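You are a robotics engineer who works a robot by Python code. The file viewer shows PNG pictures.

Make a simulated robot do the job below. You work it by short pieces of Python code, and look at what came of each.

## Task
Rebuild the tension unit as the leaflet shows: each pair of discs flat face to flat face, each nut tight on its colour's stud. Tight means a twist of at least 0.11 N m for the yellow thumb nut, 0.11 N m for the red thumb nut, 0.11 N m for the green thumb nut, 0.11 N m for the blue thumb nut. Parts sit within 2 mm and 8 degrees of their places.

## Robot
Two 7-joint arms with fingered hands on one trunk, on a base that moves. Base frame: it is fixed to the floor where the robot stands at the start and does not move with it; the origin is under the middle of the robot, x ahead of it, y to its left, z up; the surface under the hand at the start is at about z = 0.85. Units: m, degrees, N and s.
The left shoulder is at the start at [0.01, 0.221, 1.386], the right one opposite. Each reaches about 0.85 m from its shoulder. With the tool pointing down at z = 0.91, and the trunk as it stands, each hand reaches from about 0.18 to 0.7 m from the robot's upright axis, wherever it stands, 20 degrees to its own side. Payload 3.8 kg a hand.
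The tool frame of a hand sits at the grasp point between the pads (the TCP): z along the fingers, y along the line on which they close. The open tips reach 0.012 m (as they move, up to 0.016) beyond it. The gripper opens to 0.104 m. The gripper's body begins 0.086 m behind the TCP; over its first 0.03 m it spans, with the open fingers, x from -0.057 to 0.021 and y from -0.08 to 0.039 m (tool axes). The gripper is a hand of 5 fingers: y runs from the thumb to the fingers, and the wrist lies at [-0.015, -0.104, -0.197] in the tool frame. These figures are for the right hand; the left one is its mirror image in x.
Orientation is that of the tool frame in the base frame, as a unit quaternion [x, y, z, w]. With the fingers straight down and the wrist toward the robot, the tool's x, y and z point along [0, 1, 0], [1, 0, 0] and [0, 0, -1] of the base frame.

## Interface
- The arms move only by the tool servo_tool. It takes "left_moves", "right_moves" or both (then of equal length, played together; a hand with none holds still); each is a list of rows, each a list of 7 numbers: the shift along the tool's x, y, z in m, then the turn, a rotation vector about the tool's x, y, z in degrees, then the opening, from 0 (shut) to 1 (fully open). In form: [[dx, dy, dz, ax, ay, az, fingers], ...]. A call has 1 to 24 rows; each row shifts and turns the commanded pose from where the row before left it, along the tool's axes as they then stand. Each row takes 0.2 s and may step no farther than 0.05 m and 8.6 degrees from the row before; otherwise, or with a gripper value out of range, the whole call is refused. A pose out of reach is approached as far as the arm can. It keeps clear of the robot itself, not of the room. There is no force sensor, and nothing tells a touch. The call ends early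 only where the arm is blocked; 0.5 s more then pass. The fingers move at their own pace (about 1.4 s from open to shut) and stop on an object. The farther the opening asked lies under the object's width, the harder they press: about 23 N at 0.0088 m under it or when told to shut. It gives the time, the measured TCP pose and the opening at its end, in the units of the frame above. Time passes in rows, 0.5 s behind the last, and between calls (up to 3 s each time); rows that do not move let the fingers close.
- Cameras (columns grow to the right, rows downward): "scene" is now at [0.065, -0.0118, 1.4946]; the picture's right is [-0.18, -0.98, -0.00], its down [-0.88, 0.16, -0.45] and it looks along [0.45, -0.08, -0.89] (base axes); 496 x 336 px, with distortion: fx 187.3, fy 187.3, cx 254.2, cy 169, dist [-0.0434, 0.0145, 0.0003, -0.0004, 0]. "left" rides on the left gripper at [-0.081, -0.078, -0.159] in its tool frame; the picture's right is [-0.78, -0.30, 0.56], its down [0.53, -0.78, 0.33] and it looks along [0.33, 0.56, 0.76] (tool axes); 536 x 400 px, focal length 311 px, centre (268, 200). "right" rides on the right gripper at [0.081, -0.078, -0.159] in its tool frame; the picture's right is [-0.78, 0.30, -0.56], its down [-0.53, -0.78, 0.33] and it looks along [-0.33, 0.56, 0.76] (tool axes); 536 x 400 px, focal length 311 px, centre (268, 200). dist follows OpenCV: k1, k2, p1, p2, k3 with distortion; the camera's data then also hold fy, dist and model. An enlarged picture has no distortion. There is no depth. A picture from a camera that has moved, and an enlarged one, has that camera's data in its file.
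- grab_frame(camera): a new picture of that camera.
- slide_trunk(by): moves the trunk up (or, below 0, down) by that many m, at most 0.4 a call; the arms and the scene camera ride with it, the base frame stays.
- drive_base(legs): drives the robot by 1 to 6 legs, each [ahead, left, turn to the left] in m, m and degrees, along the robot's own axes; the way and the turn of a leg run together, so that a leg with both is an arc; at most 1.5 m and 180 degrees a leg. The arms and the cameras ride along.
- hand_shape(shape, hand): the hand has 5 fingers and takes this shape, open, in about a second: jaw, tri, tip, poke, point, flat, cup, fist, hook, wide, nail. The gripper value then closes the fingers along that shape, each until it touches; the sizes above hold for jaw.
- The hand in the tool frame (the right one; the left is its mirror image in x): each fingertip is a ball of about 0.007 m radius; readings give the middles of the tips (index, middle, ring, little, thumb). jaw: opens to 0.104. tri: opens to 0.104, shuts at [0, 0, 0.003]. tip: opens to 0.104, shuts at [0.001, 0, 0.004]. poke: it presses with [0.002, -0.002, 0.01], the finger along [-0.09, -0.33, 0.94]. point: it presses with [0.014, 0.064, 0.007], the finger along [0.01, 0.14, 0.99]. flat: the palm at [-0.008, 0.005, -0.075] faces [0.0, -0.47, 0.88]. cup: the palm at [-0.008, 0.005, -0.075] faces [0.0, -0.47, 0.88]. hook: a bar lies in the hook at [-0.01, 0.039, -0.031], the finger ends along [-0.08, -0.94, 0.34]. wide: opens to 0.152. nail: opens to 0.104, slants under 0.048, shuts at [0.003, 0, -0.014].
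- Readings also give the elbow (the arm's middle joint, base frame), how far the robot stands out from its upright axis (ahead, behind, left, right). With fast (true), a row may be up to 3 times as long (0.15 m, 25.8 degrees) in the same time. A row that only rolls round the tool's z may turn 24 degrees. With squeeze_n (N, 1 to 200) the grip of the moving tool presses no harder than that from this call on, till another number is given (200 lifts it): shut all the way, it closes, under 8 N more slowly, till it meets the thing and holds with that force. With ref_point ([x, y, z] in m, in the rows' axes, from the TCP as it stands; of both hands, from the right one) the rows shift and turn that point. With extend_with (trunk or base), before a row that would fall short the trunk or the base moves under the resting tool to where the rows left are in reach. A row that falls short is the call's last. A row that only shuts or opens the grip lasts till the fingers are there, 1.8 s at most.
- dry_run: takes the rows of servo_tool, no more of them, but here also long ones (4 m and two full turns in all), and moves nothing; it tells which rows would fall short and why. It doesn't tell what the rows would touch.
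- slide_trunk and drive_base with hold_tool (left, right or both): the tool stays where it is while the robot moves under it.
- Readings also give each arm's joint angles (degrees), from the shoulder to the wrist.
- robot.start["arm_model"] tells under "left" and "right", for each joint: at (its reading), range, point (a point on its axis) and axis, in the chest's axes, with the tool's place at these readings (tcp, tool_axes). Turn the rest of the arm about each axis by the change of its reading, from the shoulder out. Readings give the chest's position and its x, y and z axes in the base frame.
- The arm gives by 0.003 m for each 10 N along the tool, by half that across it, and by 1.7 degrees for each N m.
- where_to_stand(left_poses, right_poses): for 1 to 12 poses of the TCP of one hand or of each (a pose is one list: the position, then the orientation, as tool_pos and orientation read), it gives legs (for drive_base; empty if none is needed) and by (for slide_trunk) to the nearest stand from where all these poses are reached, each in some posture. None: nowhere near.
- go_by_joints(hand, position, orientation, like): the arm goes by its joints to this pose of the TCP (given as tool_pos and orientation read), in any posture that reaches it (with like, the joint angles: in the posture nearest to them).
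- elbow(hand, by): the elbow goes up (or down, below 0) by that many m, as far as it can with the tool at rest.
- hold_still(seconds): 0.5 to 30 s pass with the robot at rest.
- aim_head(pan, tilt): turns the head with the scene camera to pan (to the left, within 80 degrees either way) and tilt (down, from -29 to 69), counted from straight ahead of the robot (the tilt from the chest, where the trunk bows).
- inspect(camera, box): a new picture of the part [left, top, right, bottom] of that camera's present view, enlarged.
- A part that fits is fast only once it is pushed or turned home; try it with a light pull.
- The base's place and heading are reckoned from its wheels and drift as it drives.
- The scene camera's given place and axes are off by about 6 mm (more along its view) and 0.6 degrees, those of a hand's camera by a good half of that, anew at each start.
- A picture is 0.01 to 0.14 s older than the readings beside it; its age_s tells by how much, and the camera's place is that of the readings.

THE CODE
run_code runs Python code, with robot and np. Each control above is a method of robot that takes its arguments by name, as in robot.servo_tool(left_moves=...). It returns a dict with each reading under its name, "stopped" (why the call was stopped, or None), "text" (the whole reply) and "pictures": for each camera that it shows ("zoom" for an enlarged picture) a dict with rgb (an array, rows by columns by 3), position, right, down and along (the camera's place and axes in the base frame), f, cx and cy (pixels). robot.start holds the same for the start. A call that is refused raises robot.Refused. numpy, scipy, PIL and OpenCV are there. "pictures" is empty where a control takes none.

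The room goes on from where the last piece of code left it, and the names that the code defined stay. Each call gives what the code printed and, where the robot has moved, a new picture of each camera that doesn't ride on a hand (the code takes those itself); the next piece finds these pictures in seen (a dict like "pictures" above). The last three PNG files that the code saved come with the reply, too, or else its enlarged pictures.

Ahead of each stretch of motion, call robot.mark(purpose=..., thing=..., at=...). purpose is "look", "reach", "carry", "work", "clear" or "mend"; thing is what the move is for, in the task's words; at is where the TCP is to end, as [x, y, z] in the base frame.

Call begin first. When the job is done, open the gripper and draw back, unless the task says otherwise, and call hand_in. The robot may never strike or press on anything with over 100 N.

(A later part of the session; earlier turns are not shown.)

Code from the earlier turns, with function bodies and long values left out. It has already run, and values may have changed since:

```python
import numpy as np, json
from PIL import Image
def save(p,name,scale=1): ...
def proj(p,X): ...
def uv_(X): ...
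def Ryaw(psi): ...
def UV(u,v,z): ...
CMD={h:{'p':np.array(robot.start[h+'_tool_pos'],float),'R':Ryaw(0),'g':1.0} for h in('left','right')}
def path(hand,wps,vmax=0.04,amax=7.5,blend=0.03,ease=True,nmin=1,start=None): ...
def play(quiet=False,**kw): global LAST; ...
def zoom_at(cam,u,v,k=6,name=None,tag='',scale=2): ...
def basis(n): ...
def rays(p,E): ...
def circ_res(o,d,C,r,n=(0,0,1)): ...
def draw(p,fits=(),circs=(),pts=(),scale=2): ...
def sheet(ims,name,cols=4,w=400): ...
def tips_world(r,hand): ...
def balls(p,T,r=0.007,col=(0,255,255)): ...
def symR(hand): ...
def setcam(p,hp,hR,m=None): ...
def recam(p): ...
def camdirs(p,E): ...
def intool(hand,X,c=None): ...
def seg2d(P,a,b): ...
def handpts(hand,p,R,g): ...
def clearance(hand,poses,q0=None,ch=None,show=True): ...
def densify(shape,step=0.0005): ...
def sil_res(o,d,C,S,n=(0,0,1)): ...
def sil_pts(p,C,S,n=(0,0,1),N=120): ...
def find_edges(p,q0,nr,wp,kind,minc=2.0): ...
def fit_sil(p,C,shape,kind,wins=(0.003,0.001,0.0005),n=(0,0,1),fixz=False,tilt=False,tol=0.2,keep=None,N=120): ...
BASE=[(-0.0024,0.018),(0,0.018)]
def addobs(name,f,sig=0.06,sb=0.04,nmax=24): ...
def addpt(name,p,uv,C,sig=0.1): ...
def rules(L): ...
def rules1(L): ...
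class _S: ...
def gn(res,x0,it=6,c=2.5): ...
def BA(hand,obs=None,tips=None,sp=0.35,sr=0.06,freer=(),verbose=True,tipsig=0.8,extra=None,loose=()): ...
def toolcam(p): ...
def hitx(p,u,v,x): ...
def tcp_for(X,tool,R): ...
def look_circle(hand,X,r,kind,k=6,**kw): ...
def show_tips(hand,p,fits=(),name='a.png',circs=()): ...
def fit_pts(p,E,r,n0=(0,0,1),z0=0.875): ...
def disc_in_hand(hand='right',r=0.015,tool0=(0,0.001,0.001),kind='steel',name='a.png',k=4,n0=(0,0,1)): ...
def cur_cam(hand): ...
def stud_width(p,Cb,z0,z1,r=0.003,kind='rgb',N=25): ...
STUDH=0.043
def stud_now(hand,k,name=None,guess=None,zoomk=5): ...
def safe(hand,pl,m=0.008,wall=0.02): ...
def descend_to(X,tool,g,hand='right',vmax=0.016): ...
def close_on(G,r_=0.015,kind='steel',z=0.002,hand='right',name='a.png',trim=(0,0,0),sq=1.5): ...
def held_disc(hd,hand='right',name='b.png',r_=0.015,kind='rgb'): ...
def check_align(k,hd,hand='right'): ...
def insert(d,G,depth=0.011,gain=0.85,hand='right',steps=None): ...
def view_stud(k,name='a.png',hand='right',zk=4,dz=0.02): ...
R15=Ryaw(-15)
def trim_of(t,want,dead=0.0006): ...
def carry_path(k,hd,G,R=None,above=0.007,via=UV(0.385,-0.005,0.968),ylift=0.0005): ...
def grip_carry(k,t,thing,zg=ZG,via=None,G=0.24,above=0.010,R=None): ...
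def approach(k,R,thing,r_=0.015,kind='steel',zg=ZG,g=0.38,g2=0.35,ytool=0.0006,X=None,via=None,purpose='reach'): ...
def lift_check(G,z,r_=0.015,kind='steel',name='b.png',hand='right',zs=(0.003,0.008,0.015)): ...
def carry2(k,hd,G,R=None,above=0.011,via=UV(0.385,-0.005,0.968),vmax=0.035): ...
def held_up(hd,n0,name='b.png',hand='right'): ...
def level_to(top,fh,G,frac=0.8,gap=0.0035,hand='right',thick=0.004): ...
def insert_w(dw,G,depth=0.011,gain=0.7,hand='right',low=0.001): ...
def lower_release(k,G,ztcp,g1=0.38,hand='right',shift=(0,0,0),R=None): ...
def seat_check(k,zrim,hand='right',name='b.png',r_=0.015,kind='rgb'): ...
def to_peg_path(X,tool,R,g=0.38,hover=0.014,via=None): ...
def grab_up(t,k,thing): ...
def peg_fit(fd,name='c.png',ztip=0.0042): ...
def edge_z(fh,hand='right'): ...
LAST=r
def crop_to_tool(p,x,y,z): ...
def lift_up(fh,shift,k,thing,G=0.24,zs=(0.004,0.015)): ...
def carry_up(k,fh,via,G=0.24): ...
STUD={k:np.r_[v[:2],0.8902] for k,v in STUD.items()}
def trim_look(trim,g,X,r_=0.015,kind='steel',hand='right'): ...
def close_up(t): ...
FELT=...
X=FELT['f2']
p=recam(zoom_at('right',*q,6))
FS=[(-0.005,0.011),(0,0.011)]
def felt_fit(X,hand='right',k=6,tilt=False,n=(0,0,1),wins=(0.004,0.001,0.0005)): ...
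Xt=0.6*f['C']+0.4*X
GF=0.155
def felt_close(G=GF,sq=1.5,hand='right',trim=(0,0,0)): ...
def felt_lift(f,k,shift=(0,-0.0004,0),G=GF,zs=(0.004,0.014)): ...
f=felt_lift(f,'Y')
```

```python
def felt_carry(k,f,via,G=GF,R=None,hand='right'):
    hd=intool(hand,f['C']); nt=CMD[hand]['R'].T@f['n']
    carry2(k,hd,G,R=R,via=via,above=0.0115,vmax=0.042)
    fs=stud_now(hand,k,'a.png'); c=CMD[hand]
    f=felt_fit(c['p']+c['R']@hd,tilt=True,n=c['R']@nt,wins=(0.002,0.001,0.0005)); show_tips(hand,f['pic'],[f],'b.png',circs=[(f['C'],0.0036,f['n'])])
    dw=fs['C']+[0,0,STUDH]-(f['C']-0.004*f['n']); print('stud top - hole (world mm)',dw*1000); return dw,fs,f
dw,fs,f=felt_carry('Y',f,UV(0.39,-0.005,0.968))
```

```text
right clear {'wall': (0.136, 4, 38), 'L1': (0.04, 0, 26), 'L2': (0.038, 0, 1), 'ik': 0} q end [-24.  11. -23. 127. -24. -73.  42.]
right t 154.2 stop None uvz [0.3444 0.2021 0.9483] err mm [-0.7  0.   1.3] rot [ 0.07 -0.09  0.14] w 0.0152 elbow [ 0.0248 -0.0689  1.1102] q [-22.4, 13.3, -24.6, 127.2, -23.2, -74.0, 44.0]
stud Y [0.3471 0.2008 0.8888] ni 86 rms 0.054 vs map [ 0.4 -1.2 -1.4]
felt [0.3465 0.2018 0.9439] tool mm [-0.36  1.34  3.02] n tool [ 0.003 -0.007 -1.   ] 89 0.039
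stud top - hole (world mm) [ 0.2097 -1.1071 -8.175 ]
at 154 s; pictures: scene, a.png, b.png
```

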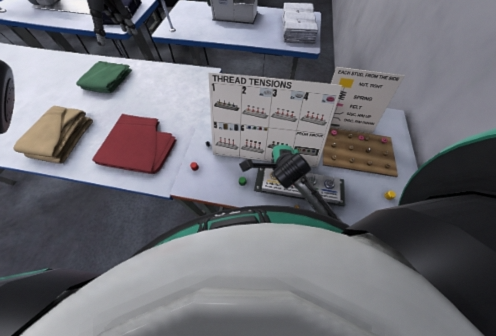

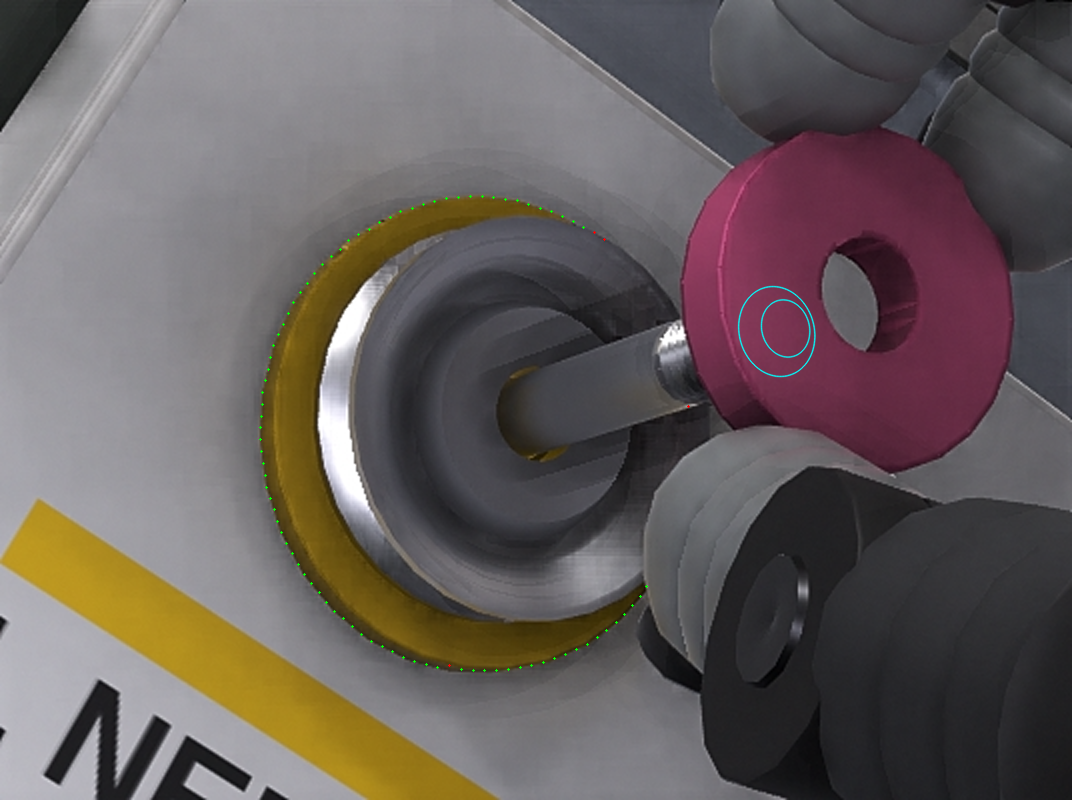

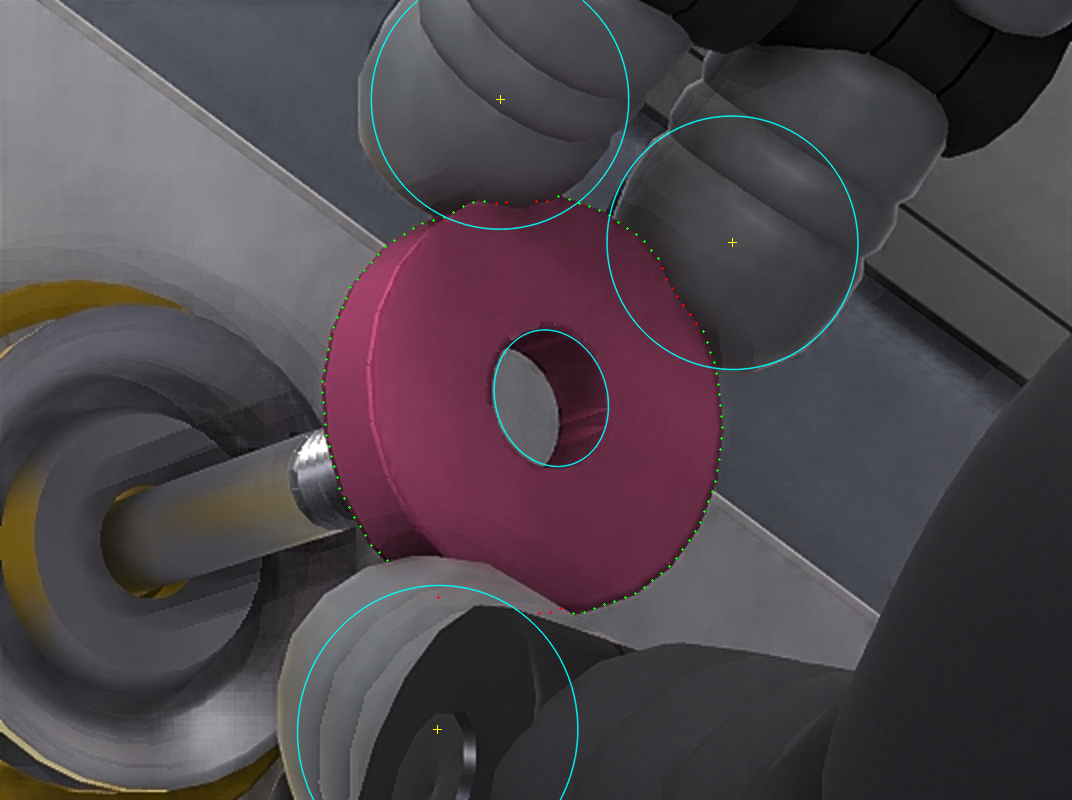

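```python
insert_w(dw,GF,gain=0.7); view_stud('Y')
```

```text
right t 155.7 stop None uvz [0.3457 0.2018 0.9303] err mm [0.2 0.4 1.5] rot [0.   0.   0.14] w 0.0151 elbow [ 0.0251 -0.0666  1.1131] q [-22.8, 13.4, -24.3, 124.3, -23.6, -70.9, 45.3]
at 156 s; pictures: scene, a.png
```

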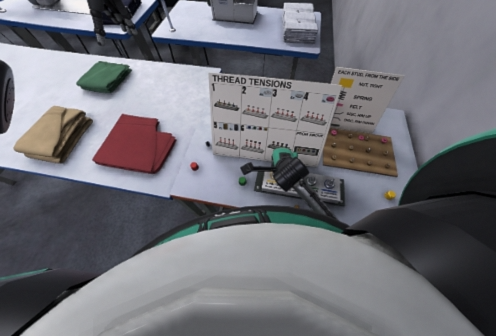

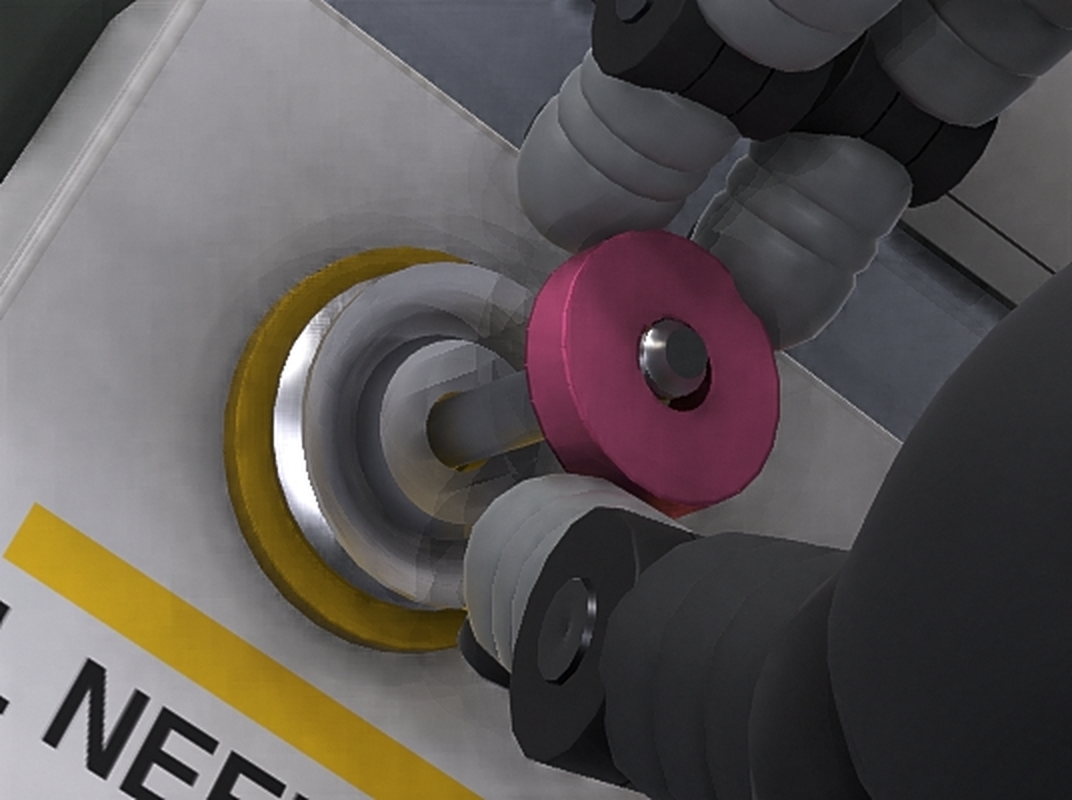

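```python
fs=stud_now('right','Y')
c=CMD['right']; f=felt_fit(c['p']+c['R']@np.array([0,0.001,-0.002]),tilt=True); show_tips('right',f['pic'],[f],'b.png',circs=[(f['C'],0.0036,f['n']),(fs['C']+[0,0,STUDH],0.0019)])
print('stud tip in tool',intool('right',fs['C']+[0,0,STUDH])*1000, LAST['right_fingertips'])
```

```text
stud Y [0.3471 0.2014 0.8886] ni 73 rms 0.048 vs map [ 0.4 -0.6 -1.6]
felt [0.3474 0.2004 0.9285] tool mm [-1.19  1.75  0.23] n tool [-0.076  0.14  -0.987] 97 0.045
stud tip in tool [-0.1509  1.588  -2.8582] [[0.008, 0.0155, 0.0041], [-0.0083, 0.0156, 0.0038], [-0.0248, -0.0071, -0.0564], [-0.0371, -0.0075, -0.0628], [-0.0003, -0.0175, 0.0029]]
at 156 s; pictures: b.png
```

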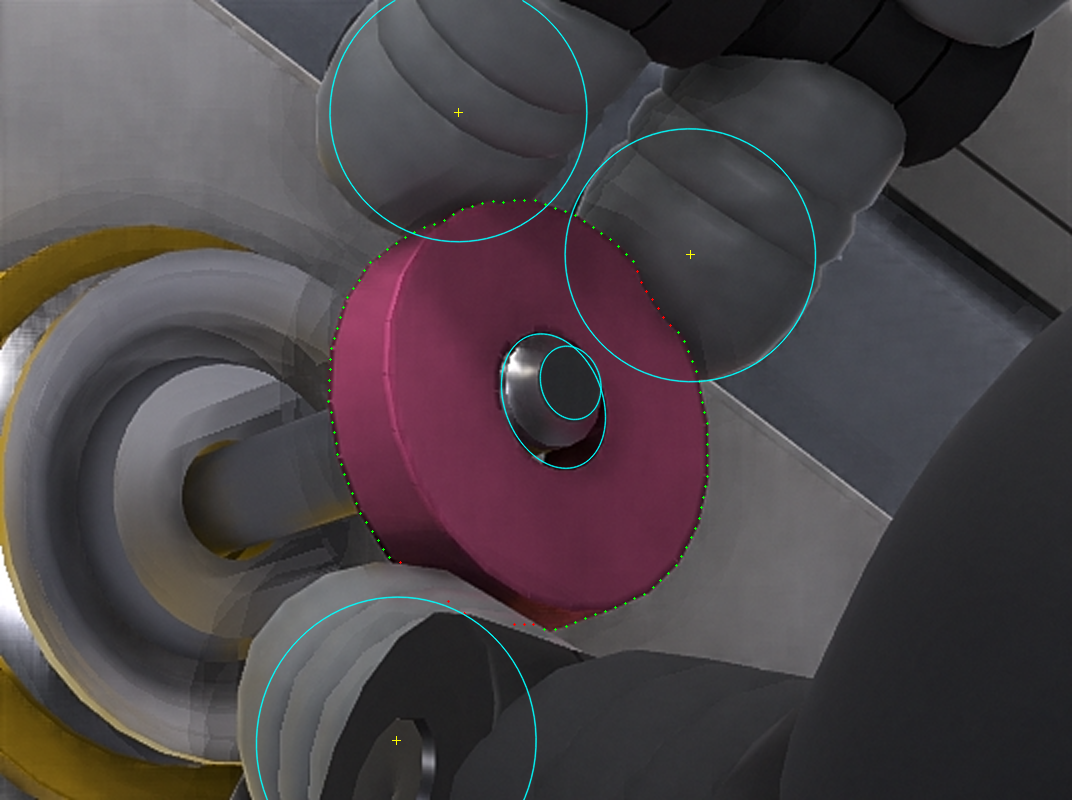

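```python
def felt_seat(k,hand='right',name='b.png'):
    q=proj(cur_cam(hand),STUD[k]+[0,0,0.012]); p=recam(zoom_at(hand,*q,5))
    fb=fit_sil(p,STUD[k],BASE,'sat'); fd=fit_sil(p,fb['C']+[0,0,0.013],FS,'pink',wins=(0.002,0.001,0.0005),tilt=True)
    if fd is None: save(p,name,2); print('no felt fit'); return
    print('base',uv_(fb['C']),fb['ni'],'felt rel mm',((fd['C']-fb['C'])*1000).round(2),'n',fd['n'].round(3),fd['ni'])
    Image.fromarray(draw(p,[fd])).save(name)
lower_release('Y',GF,0.023,g1=0.33); felt_seat('Y')
```

```text
right t 157.6 stop None uvz [0.3452 0.2006 0.9131] err mm [-0.3 -0.8 -0.1] rot [ 0.07 -0.09  0.14] w 0.0317 elbow [ 0.0186 -0.067   1.109 ] q [-23.1, 13.3, -24.4, 121.6, -24.2, -68.3, 46.5]
base [0.3474 0.2016 0.8896] 73 felt rel mm [ 0.62 -0.55 12.5 ] n [ 0.003 -0.011  1.   ] 109
at 158 s; pictures: scene, b.png
```

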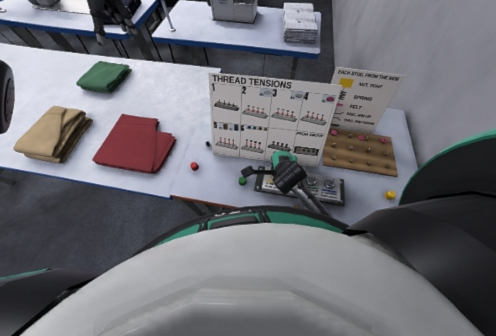

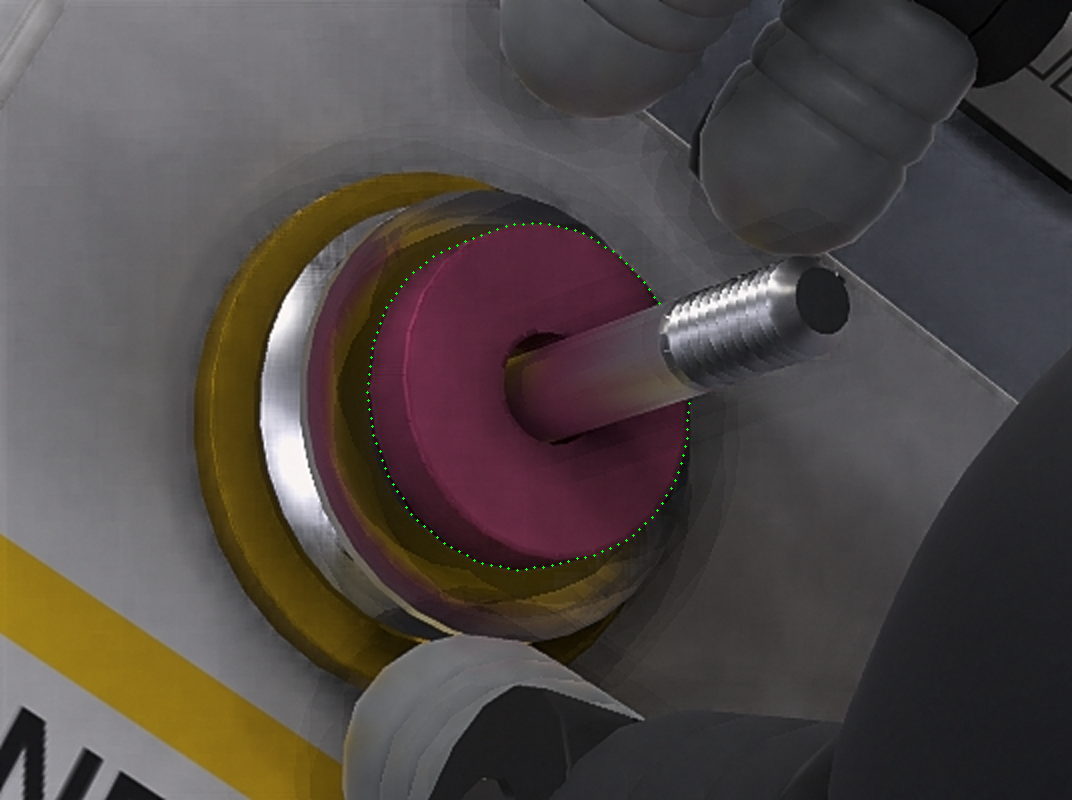

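```python
def felt_approach(k,R,via=None,zg=0.0008,yt=0.0010):
    X=FELT[k]
    pl,gp=to_peg_path(X,(0,yt,zg),R,g=0.33,hover=0.016,via=via); safe('right',pl)
    robot.mark(purpose='reach',thing='felt',at=gp.tolist())
    play(right=pl)
    f=felt_fit(X); assert f['ni']>80 and np.linalg.norm(f['C']-X)<0.006
    Xt=0.6*f['C']+0.4*X
    descend_to(Xt,(0,yt,zg),0.28,vmax=0.01)
    f=felt_fit(f['C']); show_tips('right',f['pic'],[f]); return f
for k in('f1','f2','f4'): FELT[k][2]=0.873
f=felt_approach('f4',R15)
```

```text
right clear {'wall': (0.077, 16, 29), 'L1': (0.002, 6, 5), 'L2': (0.034, 16, 5), 'ik': 0.0002} q end [  1.  49.   5.  57.  66. -38. -22.]
Traceback (most recent call last):
  File "code117", line 12, in <module>
    f=felt_approach('f4',R15)
  File "code117", line 4, in felt_approach
    pl,gp=to_peg_path(X,(0,yt,zg),R,g=0.33,hover=0.016,via=via); safe('right',pl)
                                                                 ~~~~^^^^^^^^^^^^
  File "code51", line 6, in safe
    b=clearance(hand,pl); assert min(b[k][0] for k in('L1','L2'))>m and b['wall'][0]>wall and b['ik']<0.002,'too close'
                                 ^^^^^^^^^^^^^^^^^^^^^^^^^^^^^^^^^^^^^^^^^^^^^^^^^^^^^^^^^^^^^^^^^^^^^^^^^^
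AssertionError: too close
at 158 s; pictures: none, as the robot has not moved
```

```python
f=felt_approach('f4',R15,via=UV(0.39,-0.005,0.968))
```

```text
right clear {'wall': (0.077, 17, 29), 'L1': (0.06, 6, 5), 'L2': (0.034, 17, 5), 'ik': 0.0002} q end [  1.  54.  -2.  57.  72. -35. -20.]
right t 161.5 stop None uvz [ 0.5954 -0.2297  0.8922] err mm [-0.6  1.2  2.4] rot [ 0.14 -0.18  0.14] w 0.0318 elbow [ 0.1938 -0.1914  1.2073] q [0.4, 52.5, 0.7, 56.9, 70.0, -35.8, -21.0]
felt [ 0.5969 -0.2321  0.8722] tool mm [-1.24  0.8  17.6 ] n tool [ 0.  0. -1.] 120 0.033
right t 162.6 stop None uvz [ 0.5958 -0.2336  0.8732] err mm [-0.2 -2.  -0.1] rot [ 0.14 -0.18  0.14] w 0.0289 elbow [ 0.199  -0.1825  1.1993] q [3.5, 50.4, -0.2, 52.2, 71.2, -34.8, -25.6]
felt [ 0.5966 -0.2309  0.8721] tool mm [0.7  0.74 1.17] n tool [ 0.  0. -1.] 120 0.032
at 163 s; pictures: scene, a.png
```

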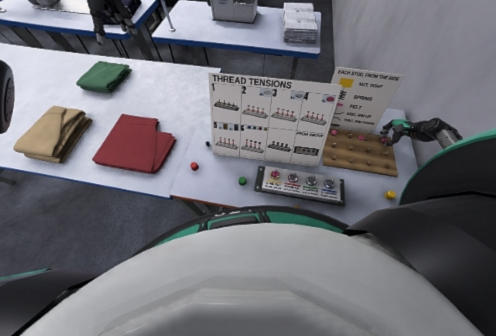

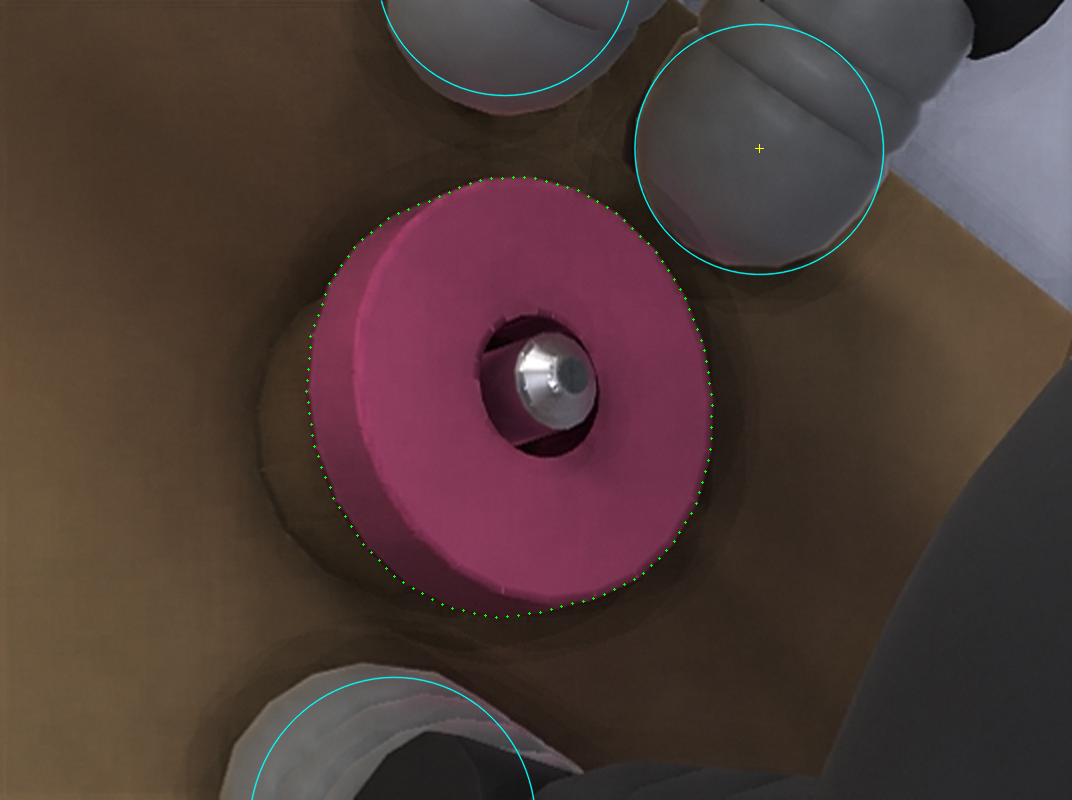

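```python
f=felt_close()
t=intool('right',f['C']); tilt=np.degrees(np.arccos(f['n'][2]))
if f['ni']>70 and tilt<5 and -0.001<t[2]<0.003: f=felt_lift(f,'R',shift=(0.0003,-0.0003,0))
```

```text
right t 164.3 stop None uvz [ 0.5958 -0.2335  0.8733] err mm [-0.2 -1.9  0. ] rot [ 0.07 -0.09  0.14] w 0.0175 elbow [ 0.199  -0.1825  1.1993] q [3.4, 50.4, -0.2, 52.2, 71.1, -34.8, -25.5]
[[0.0095, 0.0152, 0.0035], [-0.0093, 0.0153, 0.0033], [-0.0253, -0.0068, -0.0573], [-0.0371, -0.0075, -0.063], [0.0002, -0.017, 0.0036]]
felt [ 0.5966 -0.2309  0.873 ] tool mm [0.71 0.73 0.35] n tool [ 0.004  0.017 -1.   ] 103 0.05
right t 165.2 stop None uvz [ 0.596  -0.2313  0.8871] err mm [ 0.4  0.1 -0.2] rot [ 0.07 -0.09  0.14] w 0.0139 elbow [ 0.191  -0.1913  1.2062] q [0.8, 52.1, 0.6, 56.1, 70.1, -35.6, -21.8]
[[0.0095, 0.0152, 0.0035], [-0.0092, 0.0135, 0.0038], [-0.0251, -0.0062, -0.0577], [-0.0371, -0.0075, -0.063], [0.0002, -0.017, 0.0036]]
felt [ 0.5961 -0.2304  0.8861] tool mm [0.88 0.61 1.22] n tool [ 0.006  0.004 -1.   ] 98 0.051
at 165 s; pictures: scene, a.png
```

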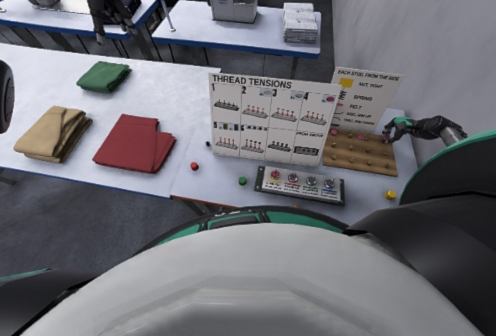

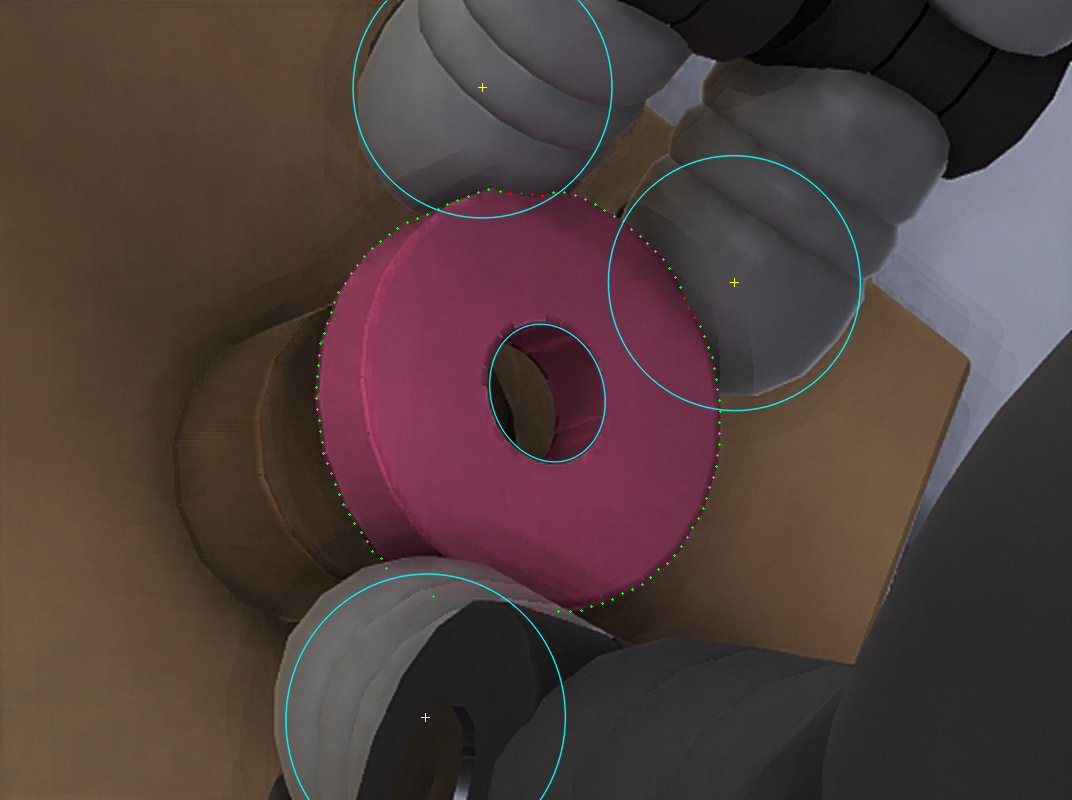

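```python
dw,fs,f=felt_carry('R',f,UV(0.39,0.0,0.968))
```

```text
right clear {'wall': (0.076, 0, 29), 'L1': (0.065, 9, 5), 'L2': (0.047, 0, 5), 'ik': 0.0001} q end [-30.  26. -16. 133. -14. -69.  48.]
right t 168.9 stop None uvz [0.3454 0.1359 0.948 ] err mm [-0.8 -0.2  2.1] rot [ 0.07 -0.09  0.14] w 0.0141 elbow [ 0.0095 -0.1219  1.136 ] q [-30.9, 22.1, -15.0, 132.8, -14.6, -68.7, 44.0]
stud R [0.3473 0.1362 0.8877] ni 82 rms 0.043 vs map [ 0.6 -0.8 -2.5]
felt [0.3466 0.1369 0.944 ] tool mm [0.81 0.45 1.93] n tool [ 0.027  0.016 -1.   ] 97 0.047
stud top - hole (world mm) [ 0.53   -0.8713 -9.3106]
at 169 s; pictures: scene, a.png, b.png
```

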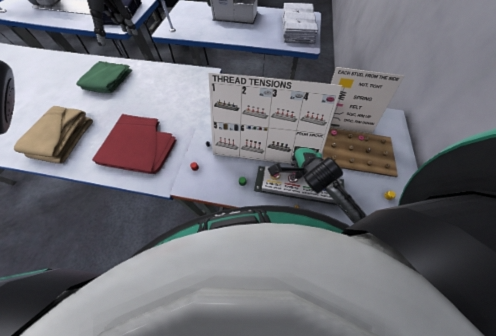

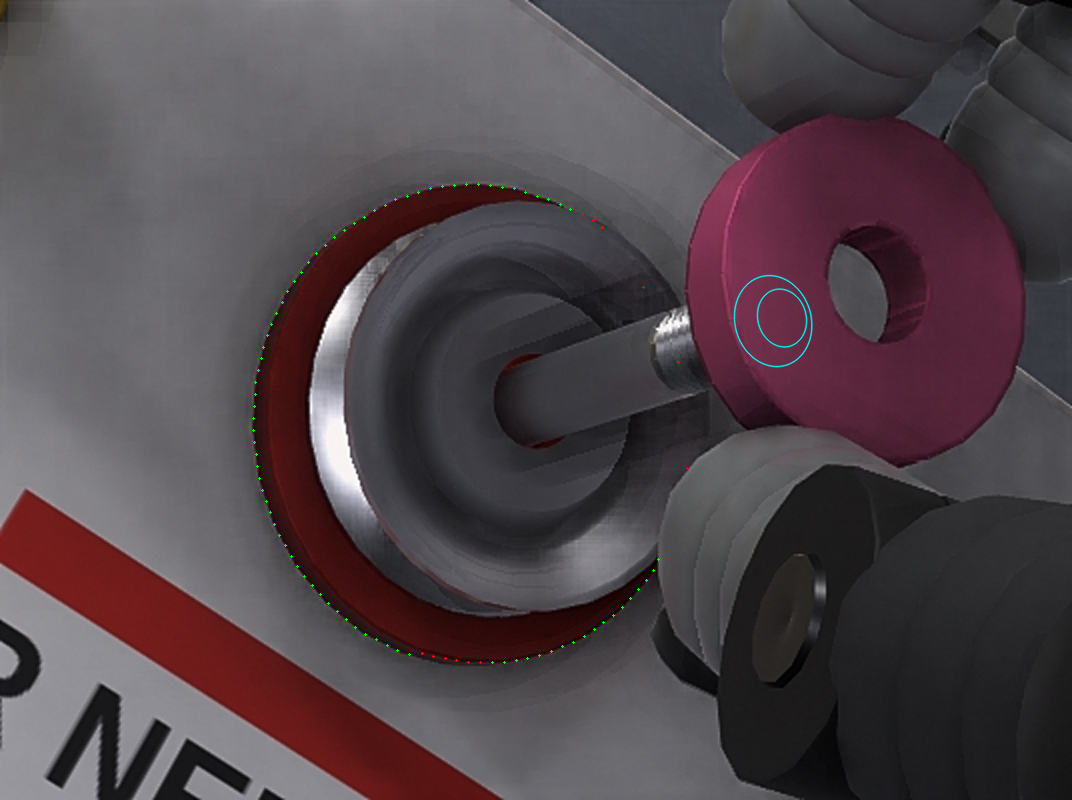

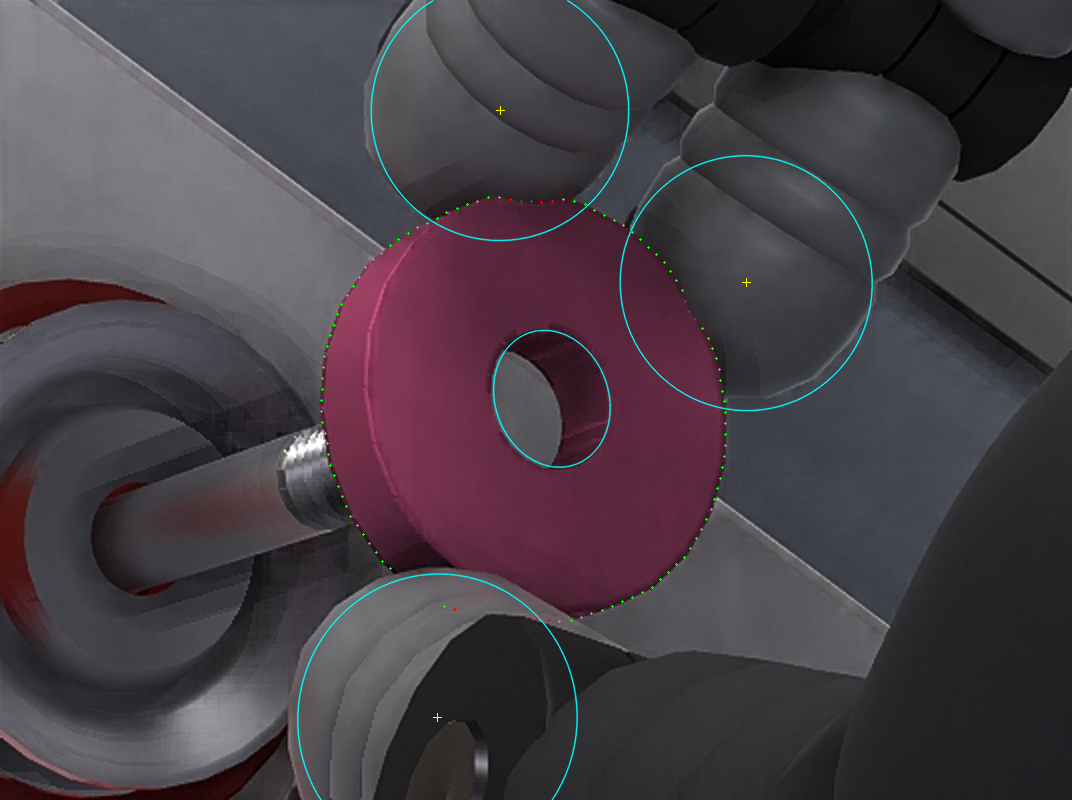

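```python
insert_w(dw,GF,gain=0.5); view_stud('R')
```

```text
right t 170.4 stop None uvz [0.3463 0.1363 0.9279] err mm [-0.3  0.5  1.3] rot [ 0.07 -0.09  0.14] w 0.014 elbow [ 0.0085 -0.1184  1.1359] q [-31.0, 21.7, -15.4, 129.4, -15.5, -65.4, 45.0]
at 170 s; pictures: scene, a.png
```

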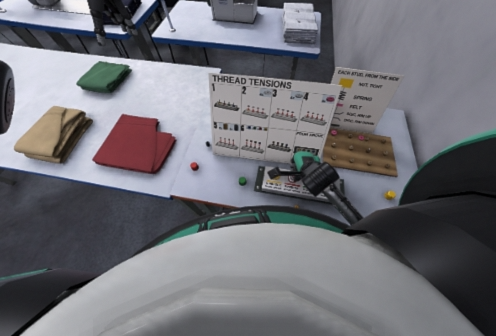

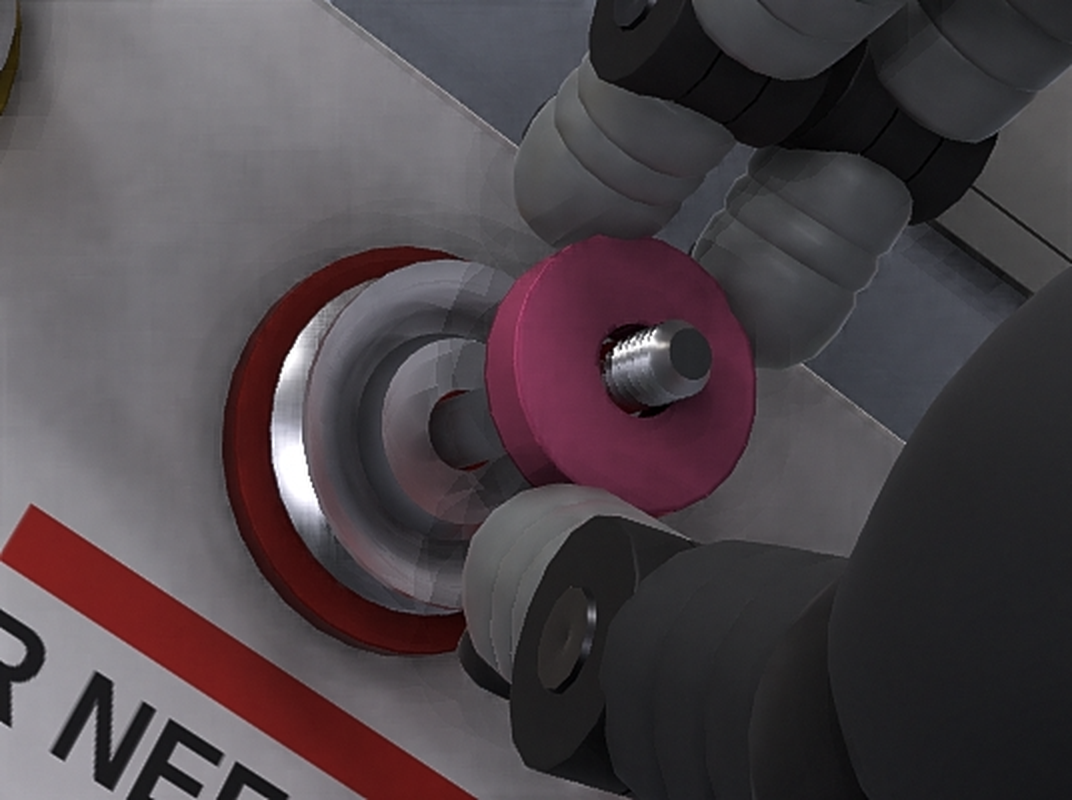

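```python
lower_release('R',GF,0.023,g1=0.33); felt_seat('R')
for psi in (5,10,15):
    pl,gp=to_peg_path(FELT['f1'],(0,0.001,0.0008),Ryaw(psi),g=0.33,hover=0.0,via=UV(0.40,-0.015,0.968)); clearance('right',pl)
```

```text
right t 172.5 stop None uvz [0.3463 0.1357 0.9146] err mm [-0.3 -0.1  1.4] rot [ 0.07 -0.09  0.14] w 0.0319 elbow [ 0.0123 -0.1178  1.1342] q [-30.9, 22.0, -16.0, 127.0, -16.2, -63.3, 46.4]
base [0.3476 0.1364 0.8892] 75 felt rel mm [ 0.2  -0.52 11.94] n [ 0.014 -0.013  1.   ] 97
right clear {'wall': (0.069, 6, 38), 'L1': (0.016, 13, 26), 'L2': (0.015, 13, 1), 'ik': 0.0002} q end [ 10.  49. -23.  72.  58. -34.  -7.]
right clear {'wall': (0.061, 5, 38), 'L1': (0.024, 13, 26), 'L2': (0.015, 13, 0), 'ik': 0.0002} q end [ 12.  50. -25.  70.  66. -34. -18.]
right clear {'wall': (0.054, 6, 38), 'L1': (0.022, 7, 6), 'L2': (0.016, 14, 0), 'ik': 0.0001} q end [ 13.  50. -26.  68.  74. -35. -28.]
at 173 s; pictures: scene, b.png
```

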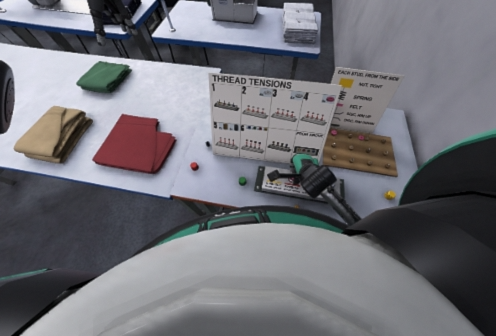

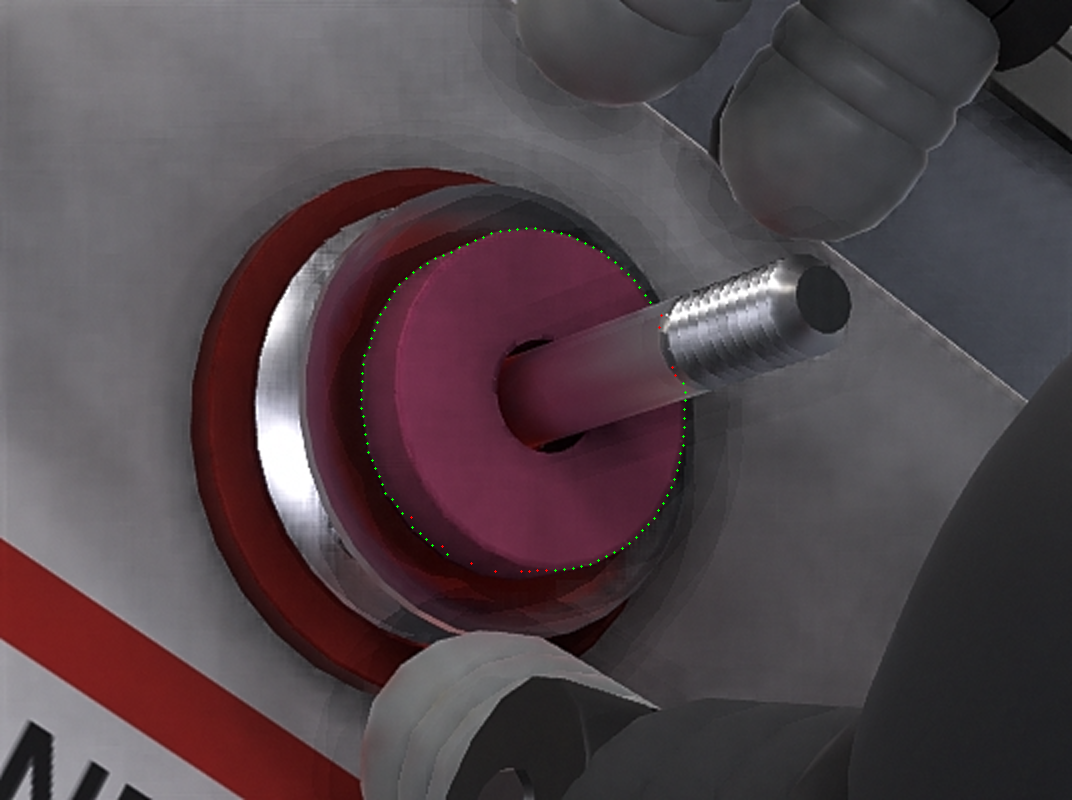

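```python
f=felt_approach('f1',Ryaw(8),via=UV(0.40,-0.015,0.968))
```

```text
right clear {'wall': (0.064, 6, 38), 'L1': (0.025, 7, 6), 'L2': (0.023, 13, 1), 'ik': 0.0002} q end [ 10.  52. -24.  74.  62. -35. -11.]
right t 175.6 stop None uvz [ 0.5954 -0.0211  0.8908] err mm [-1.3  0.2  1. ] rot [-0.09  0.08  0.03] w 0.0319 elbow [ 0.2144 -0.1703  1.1976] q [9.1, 51.0, -21.0, 74.7, 61.2, -36.9, -11.9]
felt [ 0.5989 -0.0211  0.8717] tool mm [-0.87  1.99 18.1 ] n tool [ 0.  0. -1.] 120 0.034
right t 176.8 stop None uvz [ 0.5964 -0.0207  0.8733] err mm [-1.1  0.8  0.3] rot [-0.09  0.08  0.03] w 0.0287 elbow [ 0.2147 -0.1589  1.1926] q [10.3, 48.9, -21.9, 70.9, 61.9, -35.4, -14.9]
felt [ 0.5988 -0.0211  0.8726] tool mm [-0.32  1.28  0.44] n tool [ 0.  0. -1.] 120 0.036
at 177 s; pictures: scene, a.png
```

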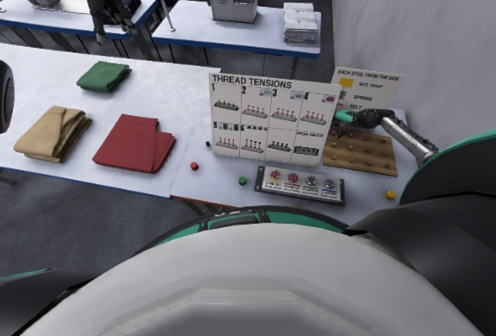

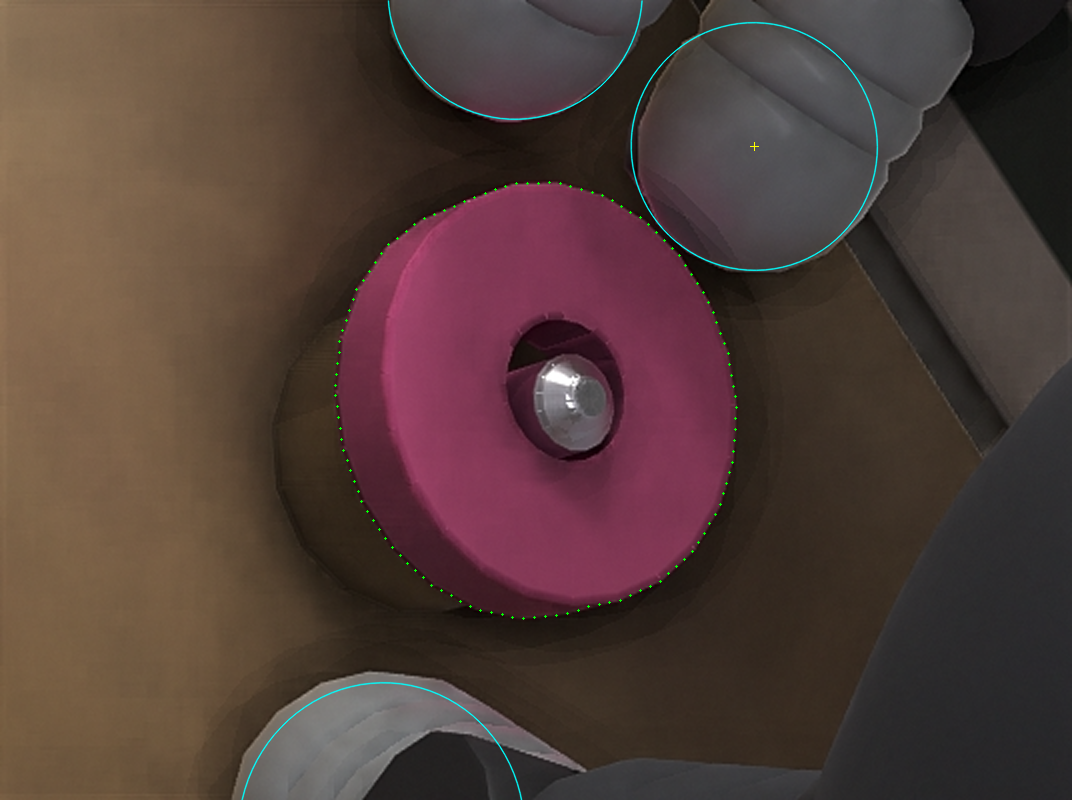

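```python
f=felt_close()
t=intool('right',f['C']); tilt=np.degrees(np.arccos(f['n'][2]))
if f['ni']>70 and tilt<5 and -0.001<t[2]<0.003: f=felt_lift(f,'G',shift=(0,-0.0005,0))
```

```text
right t 178.7 stop None uvz [ 0.5962 -0.0207  0.8735] err mm [-1.3  0.8  0.5] rot [-0.09  0.08  0.03] w 0.0171 elbow [ 0.2175 -0.1594  1.191 ] q [10.2, 48.9, -21.9, 71.0, 61.9, -35.4, -14.8]
[[0.0093, 0.0168, 0.0034], [-0.0091, 0.0168, 0.0042], [-0.0256, -0.0062, -0.0585], [-0.0374, -0.0082, -0.063], [-0.0002, -0.0158, 0.0029]]
felt [ 0.599  -0.0211  0.8726] tool mm [-0.39  1.5   0.39] n tool [-0.01  -0.001 -1.   ] 102 0.035
right t 179.6 stop None uvz [ 0.5969 -0.0214  0.8885] err mm [-0.1  0.3  1.5] rot [-0.09  0.08  0.03] w 0.0152 elbow [ 0.2148 -0.1676  1.1957] q [9.4, 50.5, -21.1, 73.9, 61.2, -36.7, -12.5]
[[0.0089, 0.0166, 0.0047], [-0.009, 0.0162, 0.0044], [-0.0257, -0.0066, -0.0582], [-0.0357, -0.007, -0.064], [-0.0002, -0.0158, 0.0029]]
felt [ 0.5989 -0.0214  0.8857] tool mm [-0.62  1.83  1.32] n tool [-0.021 -0.004 -1.   ] 99 0.043
at 180 s; pictures: scene, a.png
```

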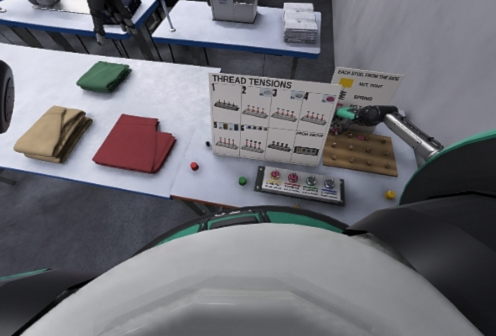

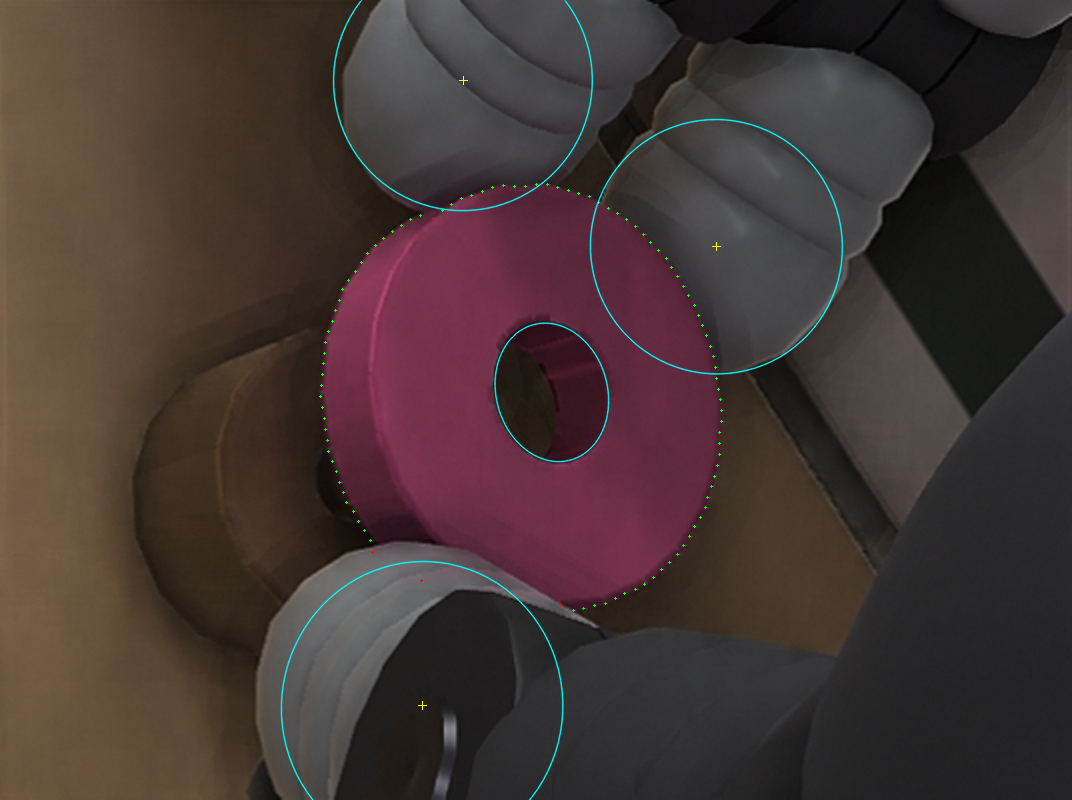

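```python
def carry_via(hand,k,hd,G,R,vias,above,vmax=0.042,lift=0.045,zmin=0.935,top=0.026):
    c=CMD[hand]['p']; R0=CMD[hand]['R']
    tp=tcp_for(STUD[k]+[0,0,STUDH+above],hd,R)
    w=[(np.r_[c[:2],max(c[2]+lift,zmin)],R0,G)]+[(v,Rv,G) for v,Rv in vias]+[(tp+[0,0,top],R,G),(tp+[0,0,0.002],R,G)]
    return path(hand,w,vmax=vmax,blend=0.02)+[(tp,R,G)]
def felt_meas(k,hd,nt,hand='right'):
    fs=stud_now(hand,k,'a.png'); c=CMD[hand]
    f=felt_fit(c['p']+c['R']@hd,tilt=True,n=c['R']@nt,wins=(0.002,0.001,0.0005)); show_tips(hand,f['pic'],[f],'b.png',circs=[(f['C'],0.0036,f['n'])])
    dw=fs['C']+[0,0,STUDH]-(f['C']-0.004*f['n']); print('stud top - hole (world mm)',dw*1000); return dw,fs,f
hd=intool('right',f['C']); nt=CMD['right']['R'].T@f['n']
pl=carry_via('right','G',hd,GF,R15,[(UV(0.42,-0.015,0.965),Ryaw(2))],0.0115); safe('right',pl); play(right=pl)
dw,fs,f=felt_meas('G',hd,nt)
```

```text
right clear {'wall': (0.058, 5, 38), 'L1': (0.029, 4, 6), 'L2': (0.036, 0, 1), 'ik': 0.0002} q end [-40.  39.  -7. 136.  -6. -62.  54.]
right t 182.5 stop None uvz [0.3436 0.0712 0.9484] err mm [-1.2 -1.2  2.4] rot [-0.09 -0.07  0.14] w 0.0162 elbow [ 0.0078 -0.18    1.1825] q [-41.4, 33.1, -4.3, 136.0, -5.6, -61.5, 48.0]
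stud G [0.3477 0.0726 0.8878] ni 81 rms 0.059 vs map [ 1.   0.6 -2.4]
felt [0.3464 0.0719 0.9444] tool mm [-0.74  1.51  1.64] n tool [ 0.009  0.    -1.   ] 97 0.04
stud top - hole (world mm) [ 1.5032  0.2536 -9.6062]
at 183 s; pictures: scene, a.png, b.png
```

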